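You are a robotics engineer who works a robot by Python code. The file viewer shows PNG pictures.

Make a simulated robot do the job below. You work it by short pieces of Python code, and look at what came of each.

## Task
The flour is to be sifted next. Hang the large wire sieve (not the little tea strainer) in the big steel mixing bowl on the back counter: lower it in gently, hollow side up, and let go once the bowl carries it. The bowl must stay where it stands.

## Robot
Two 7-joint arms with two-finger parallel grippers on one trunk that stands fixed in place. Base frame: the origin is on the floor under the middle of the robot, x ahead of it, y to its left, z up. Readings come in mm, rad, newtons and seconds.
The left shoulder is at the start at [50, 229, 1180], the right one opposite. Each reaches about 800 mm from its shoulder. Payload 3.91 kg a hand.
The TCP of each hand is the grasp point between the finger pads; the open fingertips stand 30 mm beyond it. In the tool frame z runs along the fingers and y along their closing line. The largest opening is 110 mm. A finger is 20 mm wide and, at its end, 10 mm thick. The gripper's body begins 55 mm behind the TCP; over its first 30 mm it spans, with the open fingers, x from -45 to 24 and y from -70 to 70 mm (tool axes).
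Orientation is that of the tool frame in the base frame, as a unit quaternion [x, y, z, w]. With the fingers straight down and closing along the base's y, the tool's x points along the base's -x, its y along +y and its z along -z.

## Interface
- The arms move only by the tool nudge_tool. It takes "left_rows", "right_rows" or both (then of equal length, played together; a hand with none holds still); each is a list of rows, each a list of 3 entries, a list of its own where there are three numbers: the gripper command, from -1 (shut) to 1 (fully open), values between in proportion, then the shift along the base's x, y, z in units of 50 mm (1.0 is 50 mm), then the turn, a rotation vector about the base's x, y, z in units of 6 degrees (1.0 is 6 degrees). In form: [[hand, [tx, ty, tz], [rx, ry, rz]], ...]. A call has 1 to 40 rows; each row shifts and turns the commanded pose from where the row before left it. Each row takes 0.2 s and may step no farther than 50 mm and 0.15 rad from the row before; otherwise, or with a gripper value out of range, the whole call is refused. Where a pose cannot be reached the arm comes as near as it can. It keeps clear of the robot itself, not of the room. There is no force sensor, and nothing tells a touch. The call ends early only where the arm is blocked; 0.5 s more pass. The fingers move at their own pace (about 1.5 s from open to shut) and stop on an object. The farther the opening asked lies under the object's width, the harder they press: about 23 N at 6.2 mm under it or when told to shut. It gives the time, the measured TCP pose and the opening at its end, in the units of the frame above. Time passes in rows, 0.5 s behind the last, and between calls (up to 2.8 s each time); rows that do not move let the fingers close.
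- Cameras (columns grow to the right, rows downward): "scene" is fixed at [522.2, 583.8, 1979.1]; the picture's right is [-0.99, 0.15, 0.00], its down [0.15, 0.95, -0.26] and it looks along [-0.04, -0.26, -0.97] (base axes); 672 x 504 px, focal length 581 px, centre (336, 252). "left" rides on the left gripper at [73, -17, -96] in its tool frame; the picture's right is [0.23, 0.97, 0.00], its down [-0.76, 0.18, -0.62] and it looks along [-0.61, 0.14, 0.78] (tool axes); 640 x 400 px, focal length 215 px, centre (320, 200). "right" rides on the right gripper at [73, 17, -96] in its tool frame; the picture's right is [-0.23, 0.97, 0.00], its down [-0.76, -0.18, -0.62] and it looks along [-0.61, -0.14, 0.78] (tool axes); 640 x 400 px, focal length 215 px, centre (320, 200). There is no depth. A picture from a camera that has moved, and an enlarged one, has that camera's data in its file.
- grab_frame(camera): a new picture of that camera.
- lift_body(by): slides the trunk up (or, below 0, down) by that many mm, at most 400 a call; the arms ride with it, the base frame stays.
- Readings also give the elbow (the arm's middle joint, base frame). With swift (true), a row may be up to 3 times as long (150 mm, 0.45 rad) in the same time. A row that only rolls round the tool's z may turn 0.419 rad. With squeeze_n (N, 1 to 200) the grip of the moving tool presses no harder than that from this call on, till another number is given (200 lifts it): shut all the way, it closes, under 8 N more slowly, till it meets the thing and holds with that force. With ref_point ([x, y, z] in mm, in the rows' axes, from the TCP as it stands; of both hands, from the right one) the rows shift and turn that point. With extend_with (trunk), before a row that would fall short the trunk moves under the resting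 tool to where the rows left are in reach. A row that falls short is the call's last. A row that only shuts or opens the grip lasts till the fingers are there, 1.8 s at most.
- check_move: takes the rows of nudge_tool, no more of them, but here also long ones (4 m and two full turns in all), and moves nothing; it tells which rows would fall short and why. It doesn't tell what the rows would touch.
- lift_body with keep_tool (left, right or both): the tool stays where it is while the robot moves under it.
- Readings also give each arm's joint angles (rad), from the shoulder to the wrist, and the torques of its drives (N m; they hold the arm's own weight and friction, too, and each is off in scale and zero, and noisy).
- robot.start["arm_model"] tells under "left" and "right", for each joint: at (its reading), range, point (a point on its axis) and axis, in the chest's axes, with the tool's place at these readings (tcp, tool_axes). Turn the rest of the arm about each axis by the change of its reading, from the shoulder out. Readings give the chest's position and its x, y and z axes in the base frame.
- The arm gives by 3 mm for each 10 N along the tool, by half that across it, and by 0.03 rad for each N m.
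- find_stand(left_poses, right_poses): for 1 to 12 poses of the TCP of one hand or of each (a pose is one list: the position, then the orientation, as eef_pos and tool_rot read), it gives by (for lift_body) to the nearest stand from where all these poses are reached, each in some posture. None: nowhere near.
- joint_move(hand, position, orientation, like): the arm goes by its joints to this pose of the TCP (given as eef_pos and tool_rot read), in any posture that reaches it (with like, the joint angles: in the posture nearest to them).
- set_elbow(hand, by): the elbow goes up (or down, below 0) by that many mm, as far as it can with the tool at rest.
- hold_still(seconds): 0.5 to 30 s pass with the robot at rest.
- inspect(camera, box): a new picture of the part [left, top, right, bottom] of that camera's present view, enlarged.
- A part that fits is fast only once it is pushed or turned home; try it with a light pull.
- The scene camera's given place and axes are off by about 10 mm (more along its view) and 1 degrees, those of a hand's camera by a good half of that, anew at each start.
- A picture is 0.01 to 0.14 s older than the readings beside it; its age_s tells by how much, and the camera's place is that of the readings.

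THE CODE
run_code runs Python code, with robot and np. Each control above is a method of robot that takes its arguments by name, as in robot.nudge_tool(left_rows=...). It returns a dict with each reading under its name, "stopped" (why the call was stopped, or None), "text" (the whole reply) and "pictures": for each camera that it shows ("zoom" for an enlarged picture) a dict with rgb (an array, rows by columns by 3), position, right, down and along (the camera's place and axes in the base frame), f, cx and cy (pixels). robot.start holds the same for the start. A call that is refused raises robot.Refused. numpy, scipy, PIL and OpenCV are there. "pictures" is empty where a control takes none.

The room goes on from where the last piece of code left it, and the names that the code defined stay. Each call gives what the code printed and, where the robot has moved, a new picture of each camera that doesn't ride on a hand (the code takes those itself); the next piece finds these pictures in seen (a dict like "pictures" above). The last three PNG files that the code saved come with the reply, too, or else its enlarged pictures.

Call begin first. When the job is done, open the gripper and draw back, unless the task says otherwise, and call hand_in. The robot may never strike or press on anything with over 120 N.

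Request:
begin()

```text
The code runs in /workdir/runs/start0.
t: 0.0
left_eef_pos: [226.9, 270.0, 1359.5]
left_tool_rot: [0.0, 1.0, 0.0, 0.0]
left_finger_gap: 110.2
left_joint angles: [0.192, 2.358, 0.695, 1.799, -0.469, 2.0, -2.419]
left_joint torques: [2.19, 5.22, 2.66, -4.19, -0.01, 0.03, -0.01]
left_elbow: [21.0, 437.3, 1408.3]
right_eef_pos: [348.8, 48.4, 1342.9]
right_tool_rot: [-0.001, 1.0, 0.0, 0.0]
right_finger_gap: 109.8
right_joint angles: [2.323, -0.005, -1.379, 1.112, 2.225, -2.011, 1.344]
right_joint torques: [7.77, 2.46, 5.14, -3.73, 0.26, 0.04, 0.12]
right_elbow: [274.4, -208.3, 1394.7]
trunk travel left (down, up): [-400.0, 103.0]
chest position: [0.1, 0.7, 1180.6]
chest axes: [[1.0, 0.0, 0.0], [0.0, 1.0, 0.0], [0.0, 0.0, 1.0]]
at 0 s; pictures: scene
```

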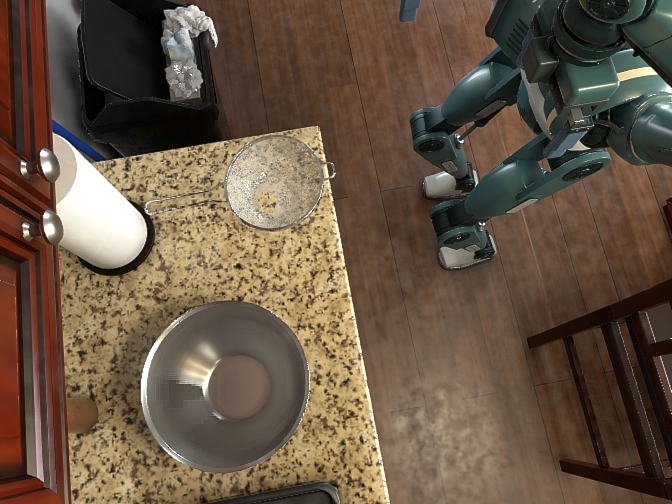

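```python
from PIL import Image
import json
print(robot.start.keys())
print(robot.start['arm_model'])
sc=robot.start['pictures']['scene']
print({k:v for k,v in sc.items() if k!='rgb'})
def save(p,name,s=1):
    im=Image.fromarray(p['rgb'])
    if s!=1: im=im.resize((int(im.width*s),int(im.height*s)),Image.LANCZOS)
    im.save(name)
z=robot.inspect(camera='scene',box=[130,100,360,272])
print(z['text'])
save(z['pictures']['zoom'],'z.png')
l=robot.grab_frame(camera='left'); r=robot.grab_frame(camera='right')
save(l['pictures']['left'],'l.png',2);save(r['pictures']['right'],'r.png',2)
print(l['text'],r['text'])
```

```text
dict_keys(['stopped', 'text', 't', 'left_eef_pos', 'left_tool_rot', 'left_finger_gap', 'left_joint angles', 'left_joint torques', 'left_elbow', 'right_eef_pos', 'right_tool_rot', 'right_finger_gap', 'right_joint angles', 'right_joint torques', 'right_elbow', 'trunk travel left (down, up)', 'chest position', 'chest axes', 'pictures', 'arm_model'])
{'left': {'at': [0.19234, 2.35742, 0.69377, 1.79961, -0.46897, 2.00102, -2.41868], 'range': [[-1.15192, 2.96706], [-0.40143, 2.56563], [-2.56563, 2.56563], [0.03491, 2.51327], [-2.86234, 2.86234], [-2.00713, 2.00713], [-3.00197, 3.00197]], 'point': [[50.0, 164.6, 0.0], [50.0, 229.0, 0.0], [37.4, 294.7, 64.6], [21.4, 438.9, 227.2], [87.3, 392.9, 283.5], [226.3, 270.2, 368.6], [226.3, 270.2, 313.6]], 'axis': [[0.0, -1.0, 0.0], [0.9816, 0.0, 0.1911], [0.1353, -0.7062, -0.695], [0.7314, 0.5443, -0.4108], [-0.6816, 0.6011, -0.4171], [0.6615, 0.75, -0.0001], [0.0, 0.0001, 1.0]], 'slides': [False, False, False, False, False, False, False], 'tcp': [226.3, 270.2, 178.6], 'tool_axes': [[-1.0, -0.0001, 0.0], [-0.0001, 1.0, -0.0001], [0.0, -0.0001, -1.0]]}, 'right': {'at': [2.32268, -0.00454, -1.37829, 1.1116, 2.22617, -2.00992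, 1.34373], 'range': [[-1.15192, 2.96706], [-0.40143, 2.56563], [-2.56563, 2.56563], [0.03491, 2.51327], [-2.86234, 2.86234], [-2.00713, 2.00713], [-3.00197, 3.00197]], 'point': [[50.0, -164.6, 0.0], [50.0, -229.0, 0.0], [117.9, -228.6, 63.5], [273.8, -207.9, 214.5], [307.6, -131.9, 266.3], [349.2, 48.0, 353.1], [349.2, 48.0, 298.1]], 'axis': [[0.0, -1.0, 0.0], [0.683, 0.0, -0.7304], [0.7304, 0.0046, 0.683], [-0.6697, -0.1913, 0.7176], [0.2037, 0.8819, 0.4252], [0.9743, -0.2251, 0.0], [0.0001, 0.0, -1.0]], 'slides': [False, False, False, False, False, False, False], 'tcp': [349.2, 48.0, 163.1], 'tool_axes': [[-1.0, 0.0, -0.0001], [0.0, 1.0, 0.0], [0.0001, 0.0, -1.0]]}}
{'position': array([ 522.2,  583.8, 1979.1]), 'right': array([-0.9881,  0.1539,  0.    ]), 'down': array([ 0.1487,  0.9546, -0.2582]), 'along': array([-0.0397, -0.2552, -0.9661]), 'f': 581.0, 'cx': 336.0, 'cy': 252.0, 'age_s': 0.098}
2.92 times; it has an f, cx and cy of its own
taken taken
at 0 s; pictures: z.png, l.png, r.png
```

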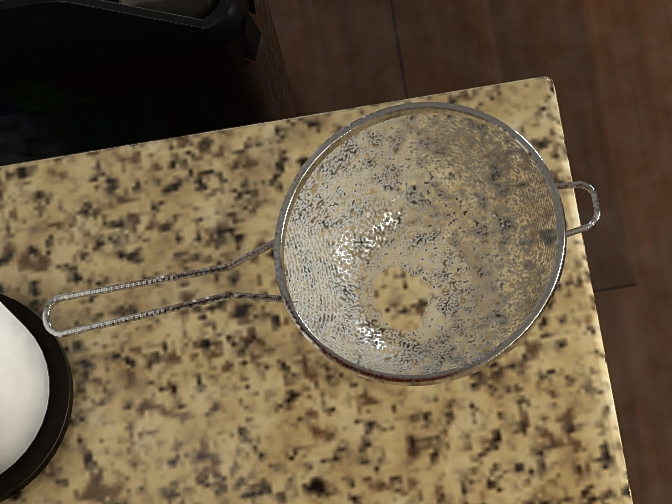

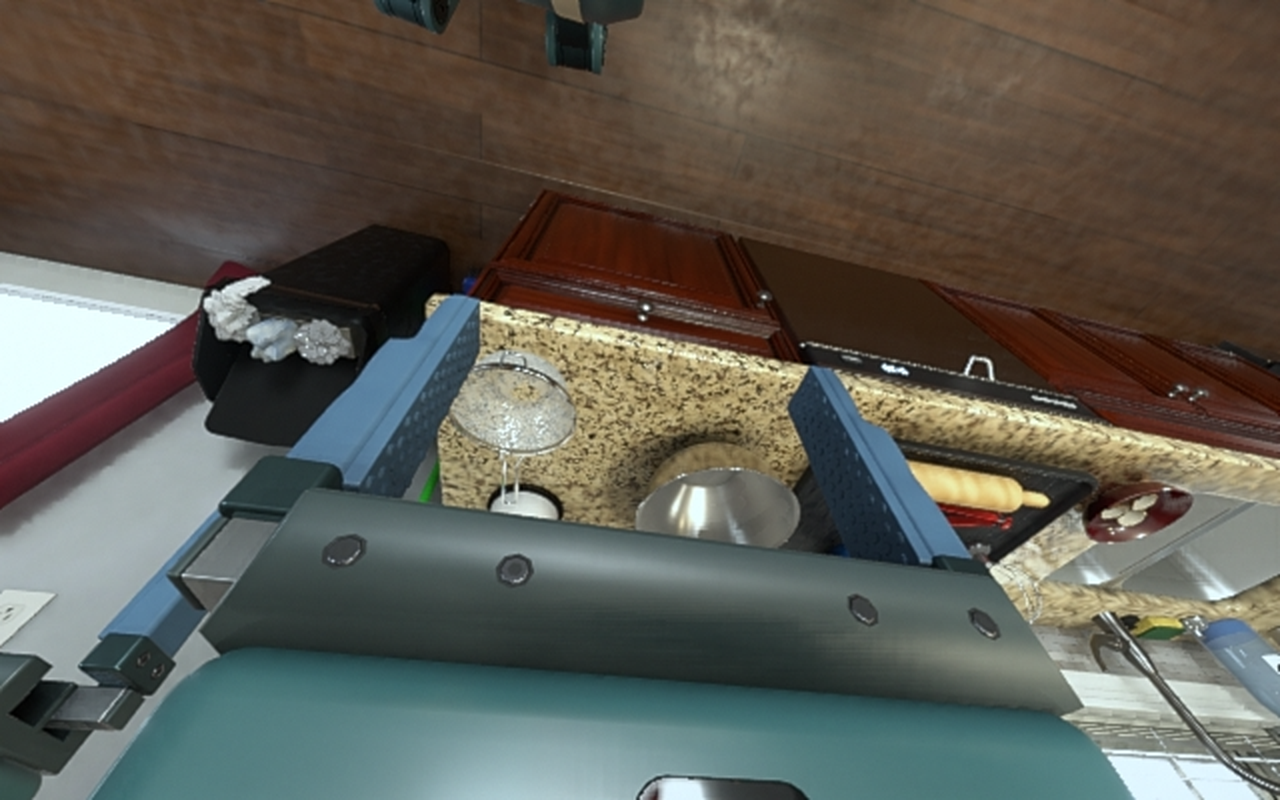

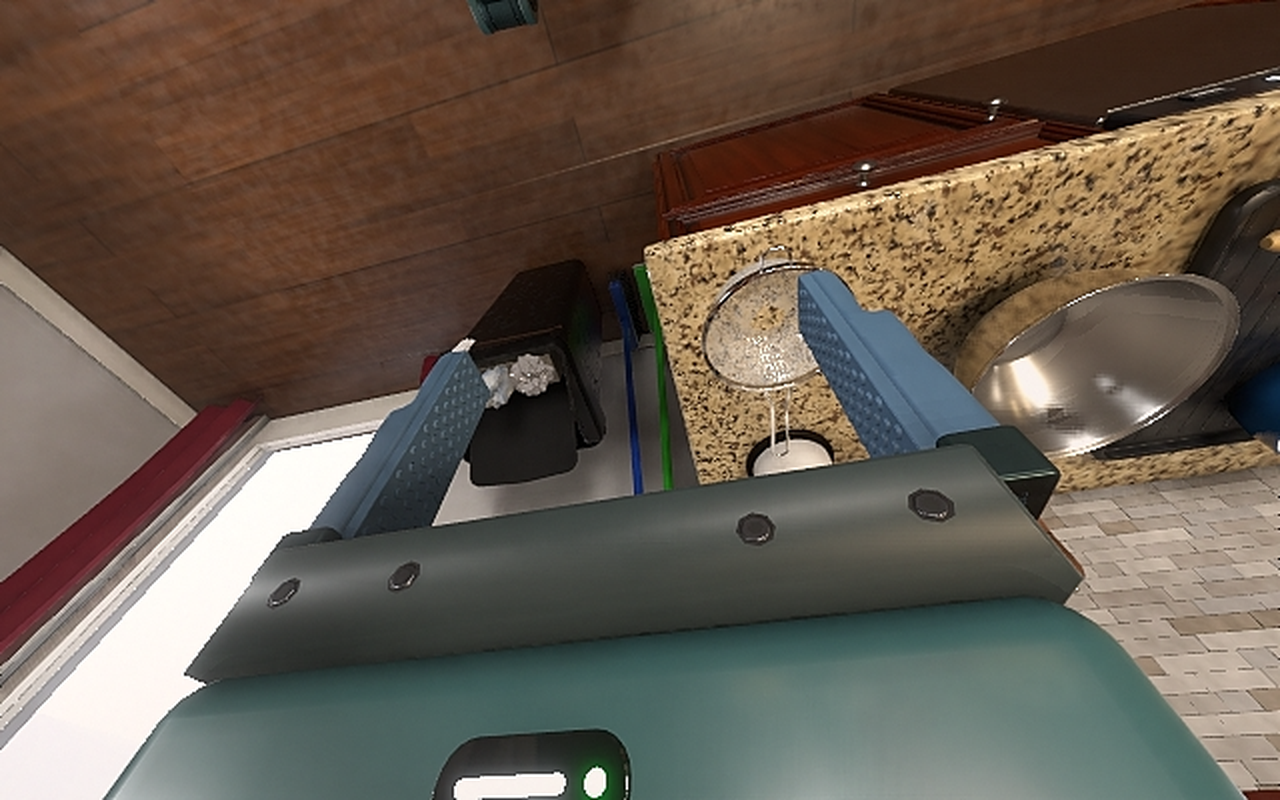

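```python
def ray(p,u,v):
    d=np.array(p['along'])+np.array(p['right'])*(u-p['cx'])/p['f']+np.array(p['down'])*(v-p['cy'])/p['f']
    return np.array(p['position'],float), d/np.linalg.norm(d)
def tri(*obs):
    A=np.zeros((3,3));b=np.zeros(3);rs=[]
    for p,u,v in obs:
        o,d=ray(p,u,v);M=np.eye(3)-np.outer(d,d);A+=M;b+=M@o;rs.append((o,M))
    x=np.linalg.solve(A,b)
    return x.round(1),[round(float(np.linalg.norm(M@(x-o))),1) for o,M in rs]
def onz(p,u,v,z):
    o,d=ray(p,u,v);return (o+d*(z-o[2])/d[2]).round(1)
def proj(p,X):
    X=np.atleast_2d(X)-np.array(p['position'])
    w=X@np.array(p['along'])
    return np.stack([p['cx']+p['f']*(X@np.array(p['right']))/w,p['cy']+p['f']*(X@np.array(p['down']))/w],1)
L0=l['pictures']['left'];R0=r['pictures']['right'];Z0=z['pictures']['zoom']
print('corner',tri((sc,319,127),(R0,322,123),(L0,213.5,148.5)))
print('hook',tri((Z0,598,206),(R0,387,123.5),(L0,257,176)))
print('handle tip',tri((Z0,46,316),(R0,390,227),(L0,254,252)))
a=robot.inspect(camera='left',box=[200,150,420,288]);save(a['pictures']['zoom'],'l.png',1.5);LZ=a['pictures']['zoom']
b=robot.inspect(camera='right',box=[310,105,470,245]);save(b['pictures']['zoom'],'r.png',1.5);RZ=b['pictures']['zoom']
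c=robot.inspect(camera='scene',box=[100,285,370,490]);save(c['pictures']['zoom'],'z.png',1.5);BZ=c['pictures']['zoom']
```

```text
corner (array([468.4,  28.1, 895.3]), [3.4, 10.1, 7.8])
hook (array([461.6, 168. , 996.8]), [3.8, 7.3, 7.9])
handle tip (array([816.8, 170.8, 958. ]), [4.9, 7.3, 9.5])
at 0 s; pictures: l.png, r.png, z.png
```

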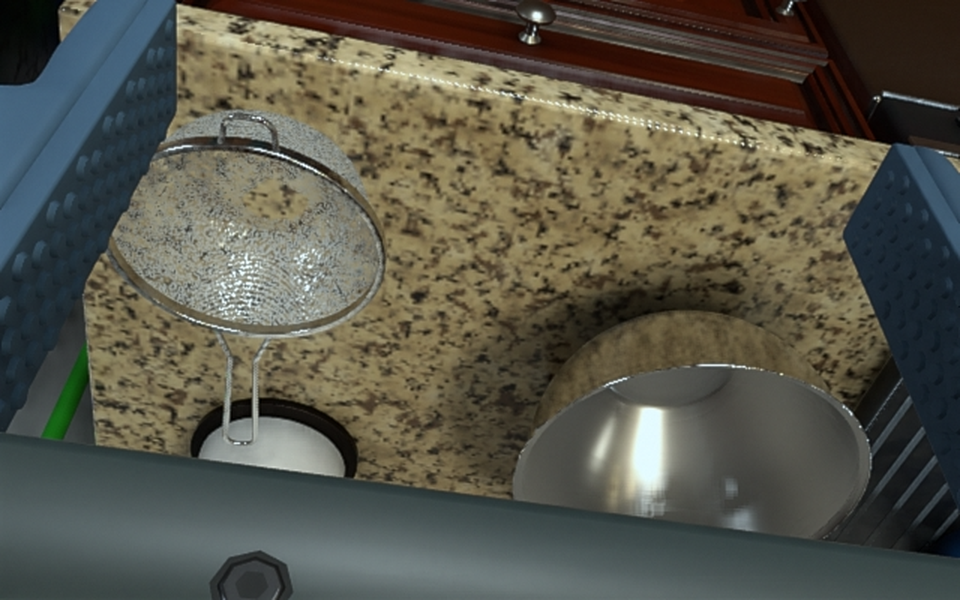

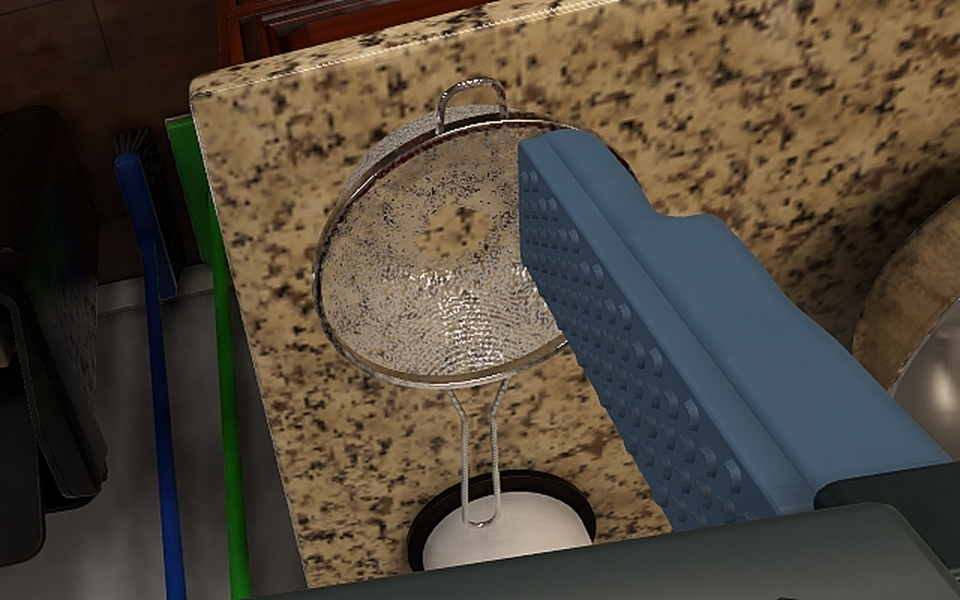

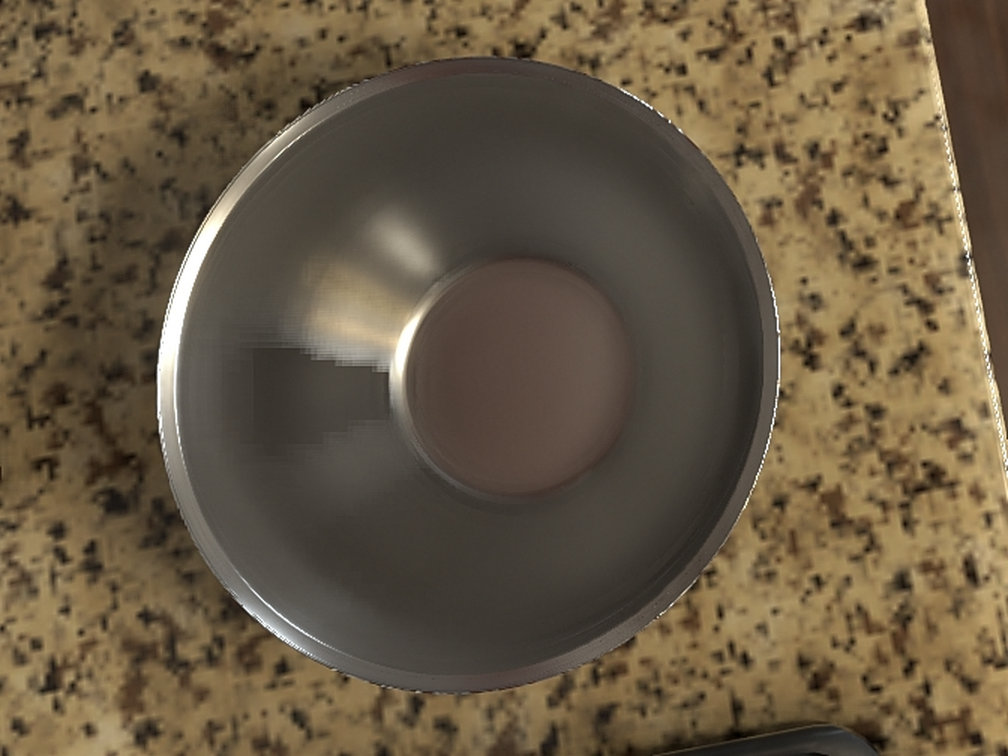

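```python
from scipy.spatial.transform import Rotation as Ro
from scipy.optimize import least_squares
def circ(c,r,tilt=(0,0),n=720):
    t=np.linspace(0,2*np.pi,n,endpoint=False)
    P=np.stack([r*np.cos(t),r*np.sin(t),0*t],1)
    return Ro.from_rotvec([tilt[0],tilt[1],0]).apply(P)+np.array(c)
def cres(P,p,pts):
    uv=proj(p,P);pts=np.array(pts,float)
    a=uv;b=np.roll(uv,-1,0);d=b-a
    out=[]
    for q in pts:
        i=np.argmin(np.linalg.norm((a+b)/2-q,axis=1))
        n=np.array([d[i,1],-d[i,0]])/np.linalg.norm(d[i])
        out.append((q-a[i])@n*np.linalg.norm(P[i]-p['position'])/p['f'])
    return np.array(out)
bobs=[(BZ,np.array([(490,57),(779,350),(450,692),(158,400),(250,155),(680,130),(700,575),(250,620)])/1.5),
      (LZ,np.array([(700,364),(600,387),(530,440),(514,490),(800,378),(860,425),(872,465),(835,535)])/1.5),
      (R0,np.array([(1170,275),(1080,297),(1000,352),(1225,285),(1240,320),(1200,385),(1120,437),(1060,455)])/2)]
s=least_squares(lambda x:np.concatenate([cres(circ(x[:3],x[3]),p,q) for p,q in bobs]),[680,530,1020,140],diff_step=1e-3)
print('bowl',s.x.round(1),s.fun.round(1))
sobs=[(Z0,[(430,102),(565,228),(410,382),(275,255),(320,150),(530,145),(520,335),(310,335)]),
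      (LZ,np.array([(230,138),(160,150),(330,168),(384,255),(350,315),(270,336),(180,317),(112,255)])/1.5),
      (RZ,np.array([(510,119),(400,150),(330,215),(313,280),(350,360),(440,387),(530,365)])/1.5)]
s=least_squares(lambda x:np.concatenate([cres(circ(x[:3],x[3],x[4:6]),p,q) for p,q in sobs]),[570,170,985,87,0.01,0.1],diff_step=1e-3)
print('sieve',s.x.round(2),s.fun.round(1))
print('hook',tri((Z0,598,203),(RZ,472/1.5,79/1.5),(LZ,250/1.5,116/1.5)))
print('tip',tri((Z0,46,317),(RZ,482/1.5,524/1.5),(LZ,238/1.5,443/1.5)))
print('neck1',tri((Z0,232,266),(RZ,464/1.5,418/1.5),(LZ,231/1.5,360/1.5)))
print('neck2',tri((Z0,235,294),(RZ,494/1.5,415/1.5),(LZ,256/1.5,364/1.5)))
print('bottom',tri((Z0,400,297),(RZ,455/1.5,232/1.5),(LZ,273/1.5,202/1.5)))
```

```text
bowl [ 693.2  516.3 1027.5  133.3] [ 2.5 -3.8 -4.9  1.3  1.7 -0.8 -5.8 -5.3 10.1  6.9  0.5 -7.7 12.9 15.2
  7.8 -7.  -2.4 -5.9 -5.  -5.4 -1.7  2.7  4.4  7. ]
sieve [ 5.7326e+02  1.6966e+02  9.8902e+02  9.2070e+01 -0.0000e+00  1.1000e-01] [ 3.1  0.2 -4.4 -0.3  3.5  2.8 -2.1 -0.8  6.3  9.2  3.4  4.  -2.4 -6.3
 -8.3 -3.3 -4.2 -7.3 -7.9 -3.6  2.1  6.3  9.2]
hook (array([ 460.8,  168.9, 1001.2]), [2.7, 7.6, 7.7])
tip (array([816.8, 171.8, 958.4]), [4.6, 6.5, 8.7])
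neck1 (array([694.7, 162.6, 975.5]), [4.8, 7.6, 8.9])
neck2 (array([694.9, 181.4, 976.1]), [5.4, 6.9, 8.5])
bottom (array([596.1, 174.5, 908.4]), [4.3, 7.2, 8.4])
at 0 s; pictures: none, as the robot has not moved
```

```python
st={k:v for k,v in robot.start.items()}
grip={'left':1.0,'right':1.0}
def upd(r):
    for k,v in r.items():
        if k not in('pictures',): st[k]=v
    return r
def pose(h): return np.array(st[h+'_eef_pos'],float),Ro.from_quat(st[h+'_tool_rot'])
DOWN=Ro.from_quat([0,1,0,0])
def ori(yaw=0,pitch=0,spin=0):
    # pitch>0: fingers lean forward (+x) ; yaw about base z ; spin about tool z
    return Ro.from_euler('z',yaw,degrees=True)*Ro.from_euler('y',-pitch,degrees=True)*DOWN*Ro.from_euler('z',spin,degrees=True)
def mkrows(p0,R0_,p1,R1,g,step=30,astep=5,ease=False):
    dp=np.array(p1,float)-p0; rv=(R1*R0_.inv()).as_rotvec()
    n=max(1,int(np.ceil(max(np.linalg.norm(dp)/step,np.degrees(np.linalg.norm(rv))/astep))))
    w=np.ones(n)
    if ease: w=np.concatenate([[.3,.7],np.ones(max(n-1,0)),[.7,.3]])
    w=w/w.sum()
    return [[float(g),(dp*k/50).tolist(),(np.degrees(rv)*k/6).tolist()] for k in w]
def show(h):
    p,R=pose(h)
    print(h,'t',st['t'],'p',p,'z',R.as_matrix()[:,2].round(3),'y',R.as_matrix()[:,1].round(3),'gap',st[h+'_finger_gap'],'q',st[h+'_joint angles'],'elbow',st[h+'_elbow'],'chest',st['chest position'])
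def move(h,p1,R1=None,g=None,step=30,astep=5,check=False,ease=False,**kw):
    p0,R0_=pose(h)
    if R1 is None:R1=R0_
    if g is None:g=grip[h]
    rows=mkrows(p0,R0_,p1,R1,g,step,astep,ease)
    if check:
        r=robot.check_move(**{h+'_rows':rows[:40]});print(r['text']);return r
    grip[h]=g
    for i in range(0,len(rows),40):
        r=upd(robot.nudge_tool(**{h+'_rows':rows[i:i+40]},**kw))
        if r['stopped']: print('STOPPED',r['stopped']);break
    show(h);return r
print(ori(0,25).as_matrix().round(2))
move('left',[420,350,1180],ori(0,25),check=True)
```

```text
[[-0.91  0.    0.42]
 [ 0.    1.    0.  ]
 [-0.42  0.   -0.91]]
every row is in reach
at 0 s; pictures: scene
```

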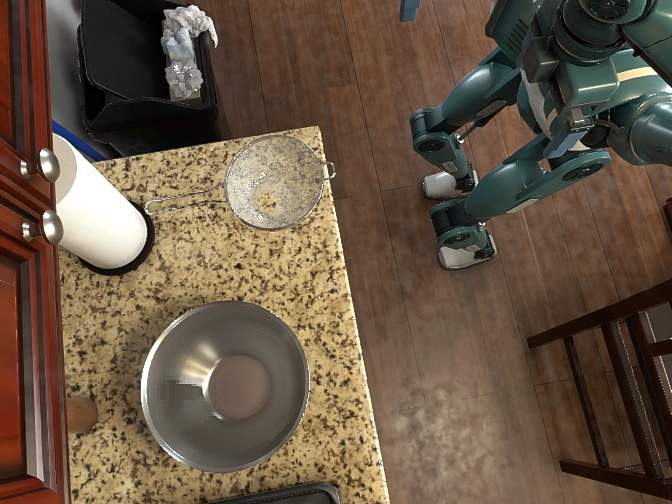

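```python
views=[]
def look(h,name=None,box=None):
    p=robot.grab_frame(camera=h)['pictures'][h]
    p=dict(p);p['hand']=h;p['tcp'],p['R']=pose(h);views.append(p)
    if name: save(p,name,2)
    return p
def zoom(h,box,name=None,s=1.5):
    p=dict(robot.inspect(camera=h,box=[int(b) for b in box])['pictures']['zoom'])
    p['hand']=h
    if h!='scene': p['tcp'],p['R']=pose(h)
    if name: save(p,name,s)
    return p
L0=dict(L0);L0['hand']='left';L0['tcp'],L0['R']=pose('left');views.append(L0)
R0=dict(R0);R0['hand']='right';R0['tcp'],R0['R']=pose('right');views.append(R0)
move('left',[420,350,1180],ori(0,25))
L1=look('left','l.png')
```

```text
left t 2.5 p [ 420.5  350.8 1178.3] z [ 0.425 -0.002 -0.905] y [ 0.     1.    -0.002] gap 110.2 q [-0.106, 2.018, 0.445, 2.023, -1.283, 1.281, -2.517] elbow [82.4, 503.9, 1318.4] chest [0.1, 0.7, 1180.6]
at 2 s; pictures: scene, l.png
```

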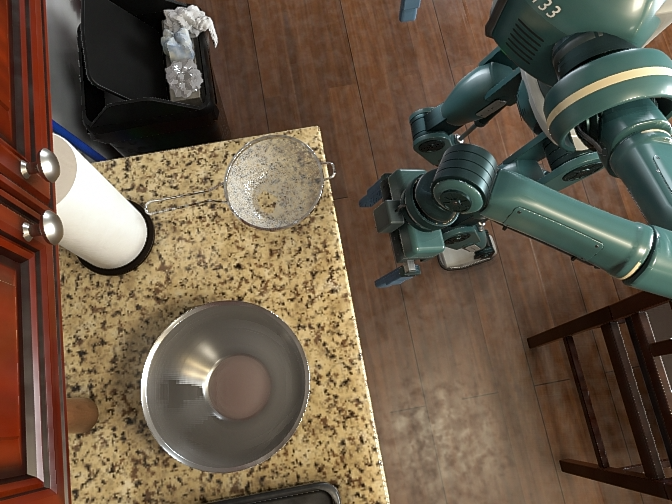

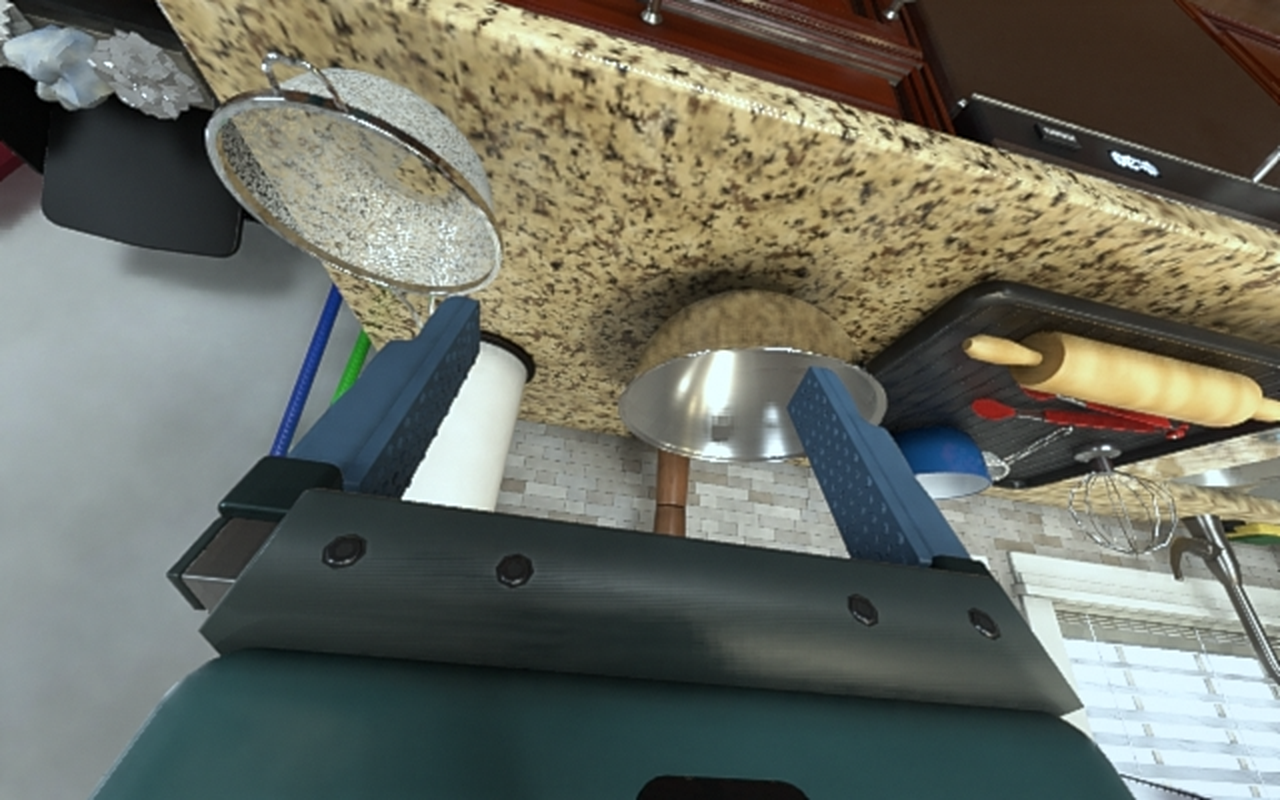

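```python
L1s=zoom('left',[90,10,270,170]); L1b=zoom('left',[295,130,455,240])
move('left',[520,500,1190],ori(0,8))
L2=look('left','a.png'); 
move('left',[560,400,1170],ori(0,8))
L3=look('left','b.png'); 
move('left',[560,230,1130],ori(0,8))
L4=look('left','c.png'); 
```

```text
left t 4.8 p [ 502.9  475.9 1189.2] z [ 0.185  0.006 -0.983] y [-0.005  1.     0.006] gap 110.2 q [-1.072, 2.053, 1.473, 1.22, -1.501, 1.791, -3.005] elbow [193.4, 493.7, 1255.5] chest [-0.1, 0.6, 1181.0]
left t 6.1 p [ 559.8  399.9 1168.5] z [ 0.142 -0.002 -0.99 ] y [ 0.002  1.    -0.002] gap 110.2 q [-1.009, 2.318, 1.173, 1.082, -1.281, 1.634, -2.932] elbow [242.0, 442.9, 1292.9] chest [-0.1, -0.6, 1178.3]
left t 7.7 p [ 558.8  229.6 1131.2] z [ 0.134  0.002 -0.991] y [-0.     1.     0.002] gap 110.2 q [-1.018, 2.539, 1.115, 1.33, -1.187, 1.463, -2.513] elbow [280.4, 392.5, 1312.6] chest [0.0, -0.8, 1178.1]
at 8 s; pictures: scene, a.png, b.png, c.png
```

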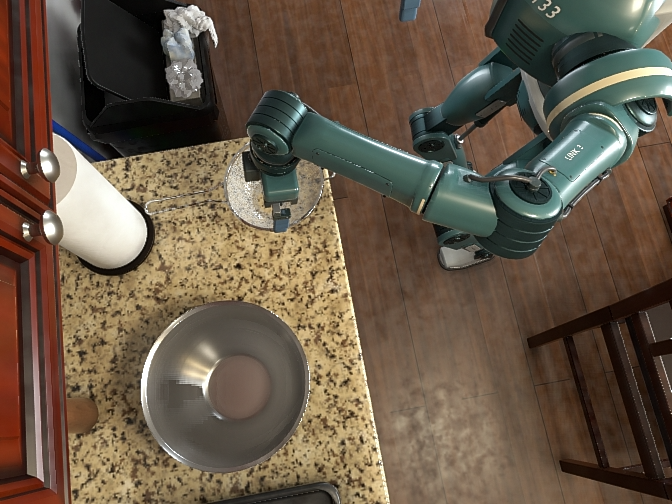

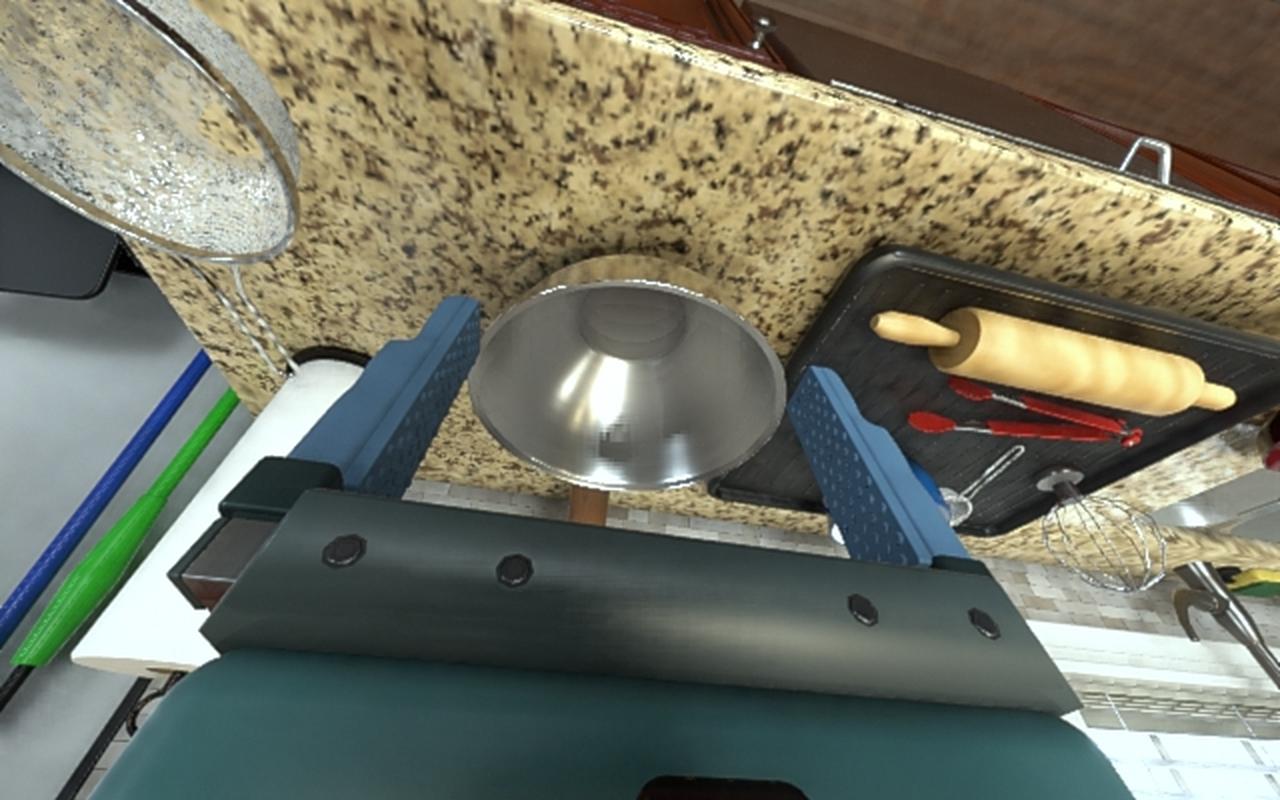

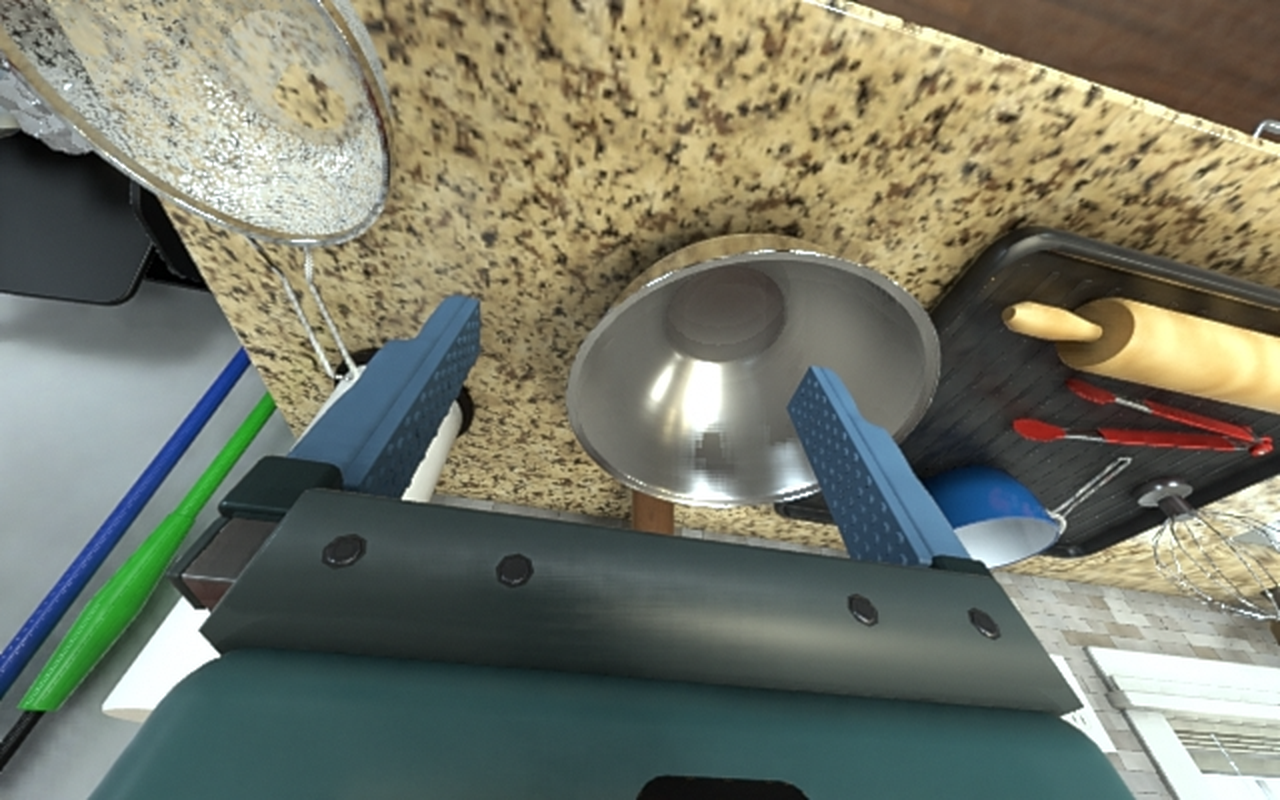

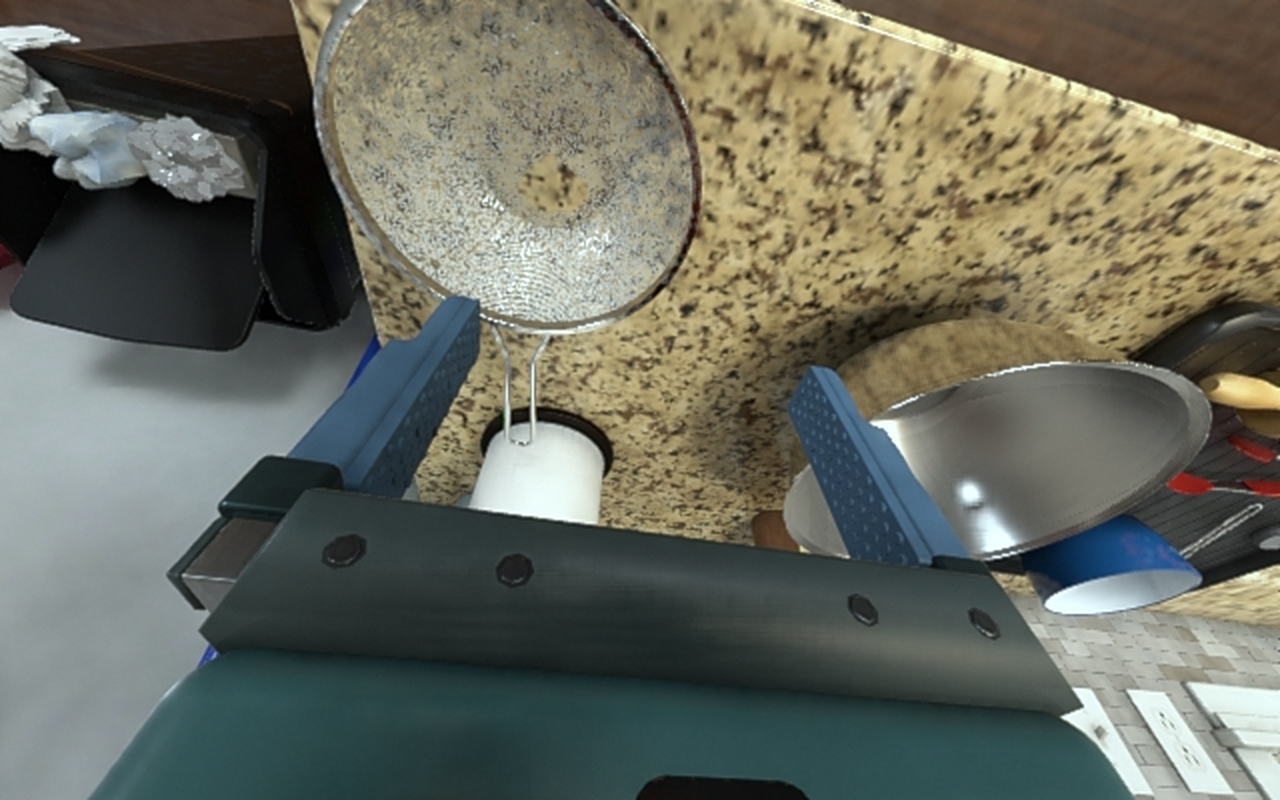

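```python
move('left',[440,230,1130],ori(0,8))
L5=look('left','a.png'); L5s=zoom('left',[140,60,360,260])
move('left',[400,300,1060],ori(-25,20))
L6=look('left','b.png'); 
r=move('left',[560,400,1130],ori(-80,10),check=True)
```

```text
left t 8.9 p [ 440.3  231.3 1130.7] z [ 0.14  0.   -0.99] y [0. 1. 0.] gap 110.2 q [-0.834, 2.271, 1.093, 1.892, -1.218, 1.456, -2.232] elbow [215.8, 454.4, 1316.0] chest [-0.2, 0.0, 1181.3]
left t 10.6 p [ 400.3  298.9 1059.9] z [ 0.312 -0.149 -0.939] y [ 0.428  0.904 -0.001] gap 110.2 q [-0.831, 1.787, 0.965, 2.197, -1.506, 1.253, -2.766] elbow [119.1, 527.9, 1229.0] chest [0.2, 0.6, 1183.5]
left hand would fall short: row 2, 3, 4, 5, 6, 7, 8, 9, 10, 11, 12 (row 2: joint 7 at its end (1 is at the shoulder); short by 4.0 mm and 0.017 rad; another posture of the arm reaches the last pose; with extend_with the robot looks for a place from which the rows are in reach)
at 11 s; pictures: scene, a.png, b.png
```

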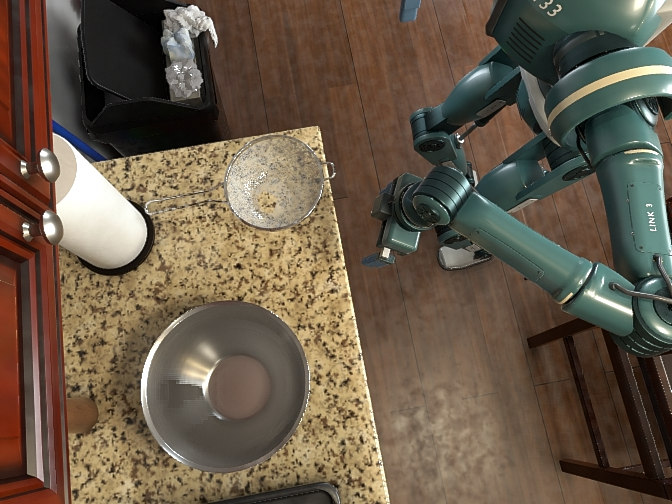

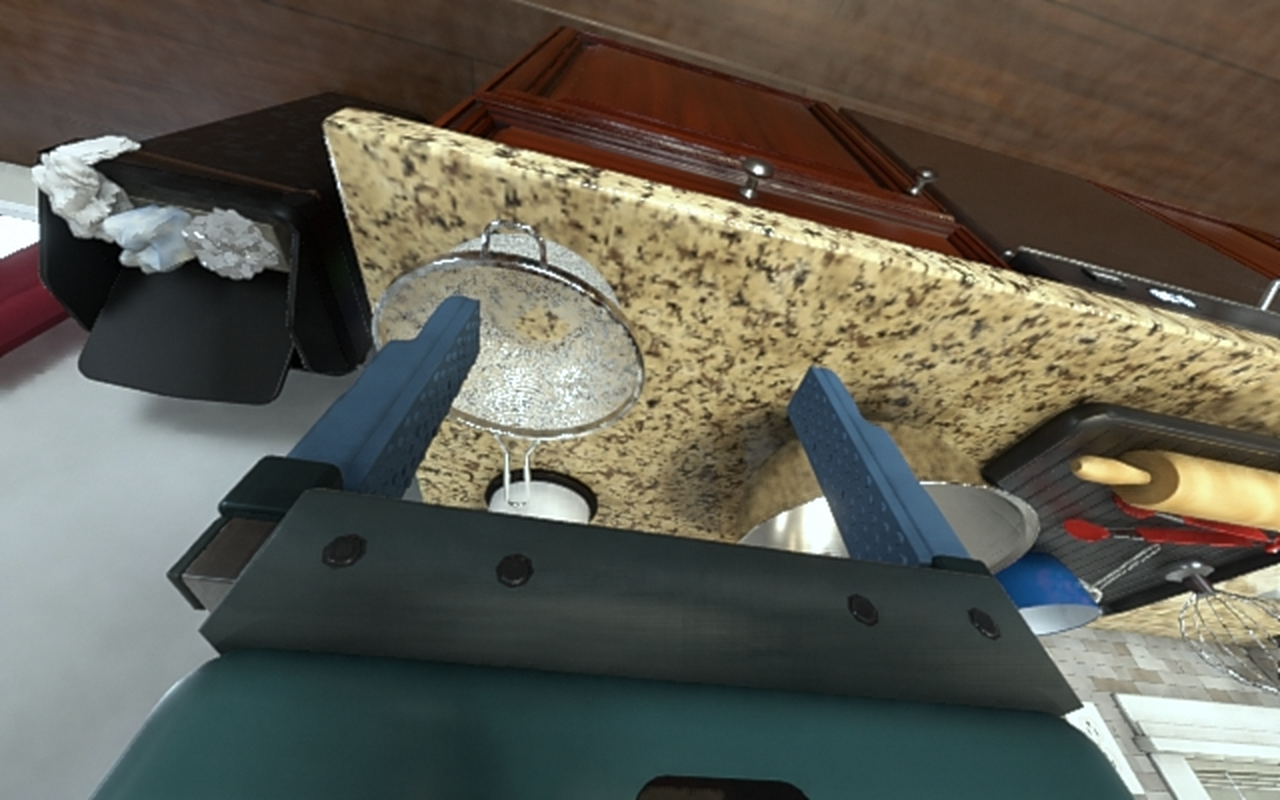

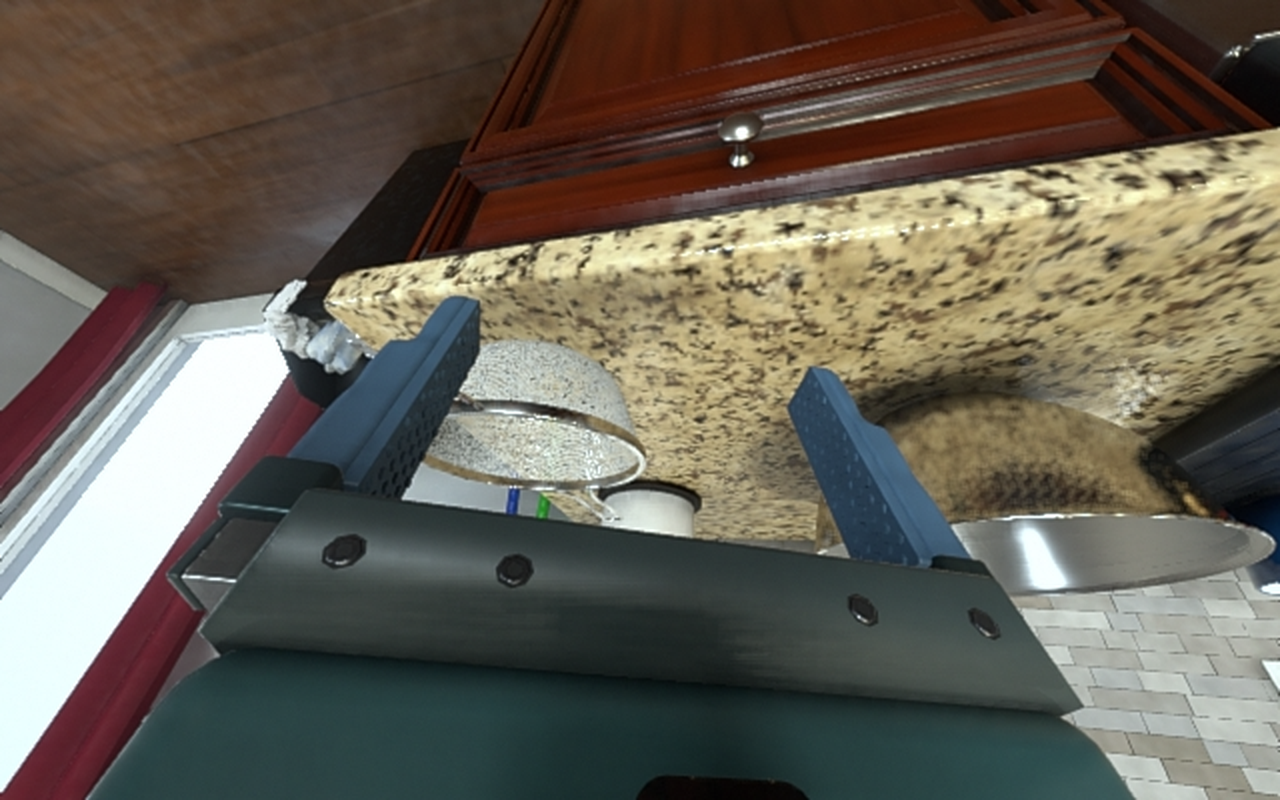

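```python
move('left',[420,300,1150],ori(0,15))
move('left',[560,300,1170],ori(50,0))
L7=look('left','a.png')
move('left',[400,420,1180],ori(20,15))
L8=look('left')
move('right',[470,20,1200],ori(20,15),check=True)
```

```text
left t 12.3 p [ 422.3  299.5 1150. ] z [ 0.256 -0.003 -0.967] y [-0.005  1.    -0.005] gap 110.2 q [-0.681, 2.021, 1.037, 1.995, -1.311, 1.504, -2.34] elbow [149.4, 501.6, 1289.2] chest [-0.1, 0.1, 1180.1]
left t 14.8 p [ 557.7  300.7 1168.8] z [-0.007  0.001 -1.   ] y [-0.768  0.641  0.006] gap 110.2 q [-0.946, 2.553, 0.979, 1.077, -1.026, 1.648, -1.915] elbow [273.6, 386.3, 1327.8] chest [0.1, -0.1, 1180.3]
left t 16.7 p [ 400.8  418.8 1179.5] z [ 0.256  0.08  -0.963] y [-0.335  0.942 -0.01 ] gap 110.2 q [-0.459, 1.813, 0.916, 1.869, -1.412, 1.728, -2.327] elbow [102.3, 526.8, 1254.9] chest [-0.0, -0.1, 1180.0]
every row is in reach
at 17 s; pictures: scene, a.png
```

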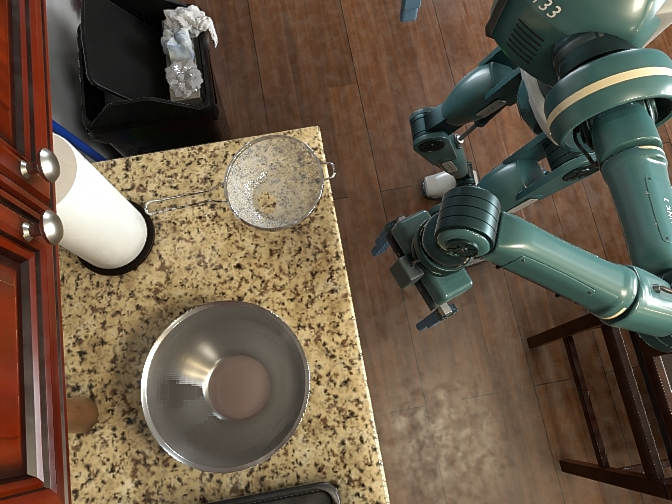

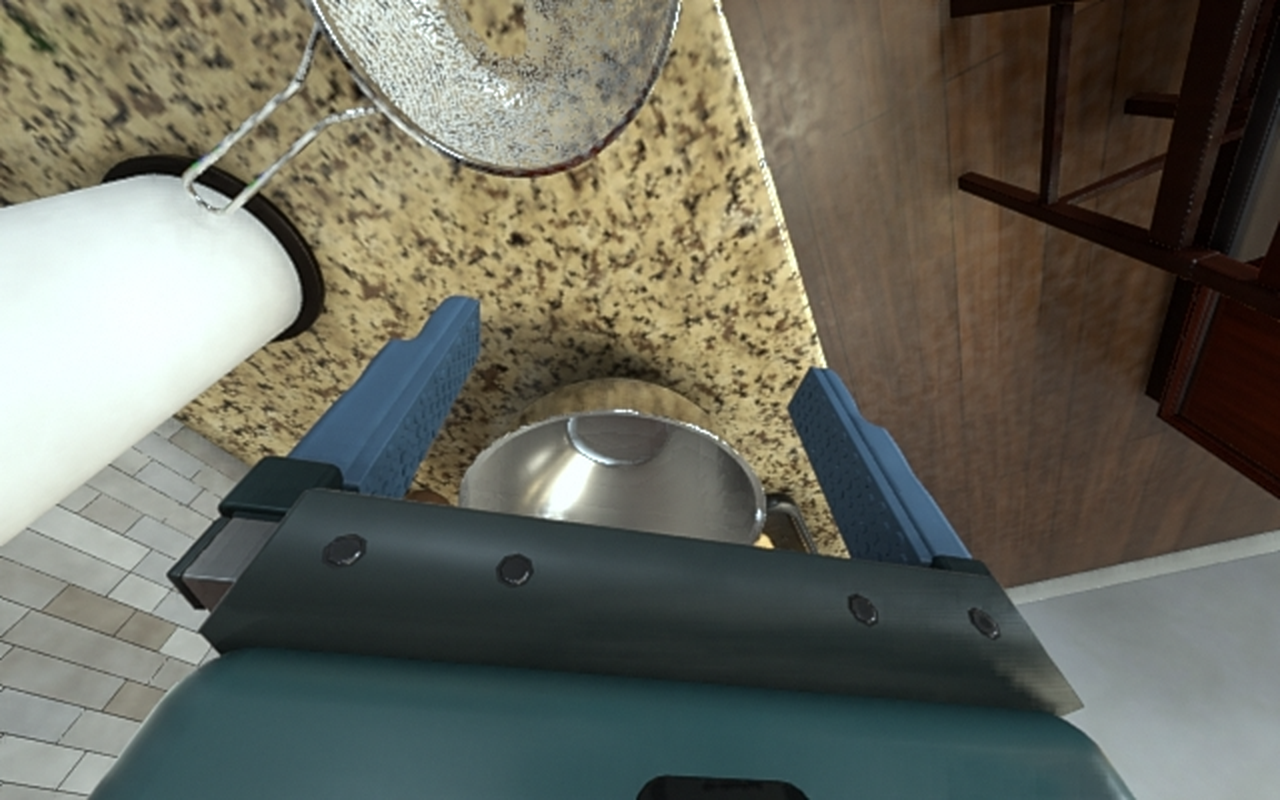

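```python
move('right',[470,20,1200],ori(20,15))
R1=look('right','a.png')
move('right',[500,20,1120],ori(50,15),check=True)
import cv2
def rect(p,z=908,x0=470,x1=1050,y0=30,y1=750,s=1.0):
    xs=np.arange(x0,x1,s);ys=np.arange(y0,y1,s)
    X,Y=np.meshgrid(xs,ys,indexing='ij')
    P=np.stack([X.ravel(),Y.ravel(),np.full(X.size,z)],1)
    uv=proj(p,P).astype(np.float32)
    w=(P-p['position'])@p['along'];uv[w<=0]=-10
    return cv2.remap(p['rgb'],uv[:,0].reshape(X.shape)-.5,uv[:,1].reshape(X.shape)-.5,cv2.INTER_CUBIC)
SC=dict(sc);SC['hand']='scene'
ims=[rect(p) for p in [SC,L2,L3,L4,L7,R1]]
Image.fromarray(np.vstack([np.hstack(ims[:3]),np.hstack(ims[3:])])).save('b.png')
```

```text
right t 18.5 p [ 470.5   18.5 1200.7] z [ 0.244  0.089 -0.966] y [-0.342  0.94   0.001] gap 109.8 q [2.107, 0.211, -1.623, 1.442, 1.88, -1.531, 0.892] elbow [315.3, -274.4, 1337.0] chest [-0.2, -0.1, 1180.4]
every row is in reach
at 18 s; pictures: scene, a.png
```

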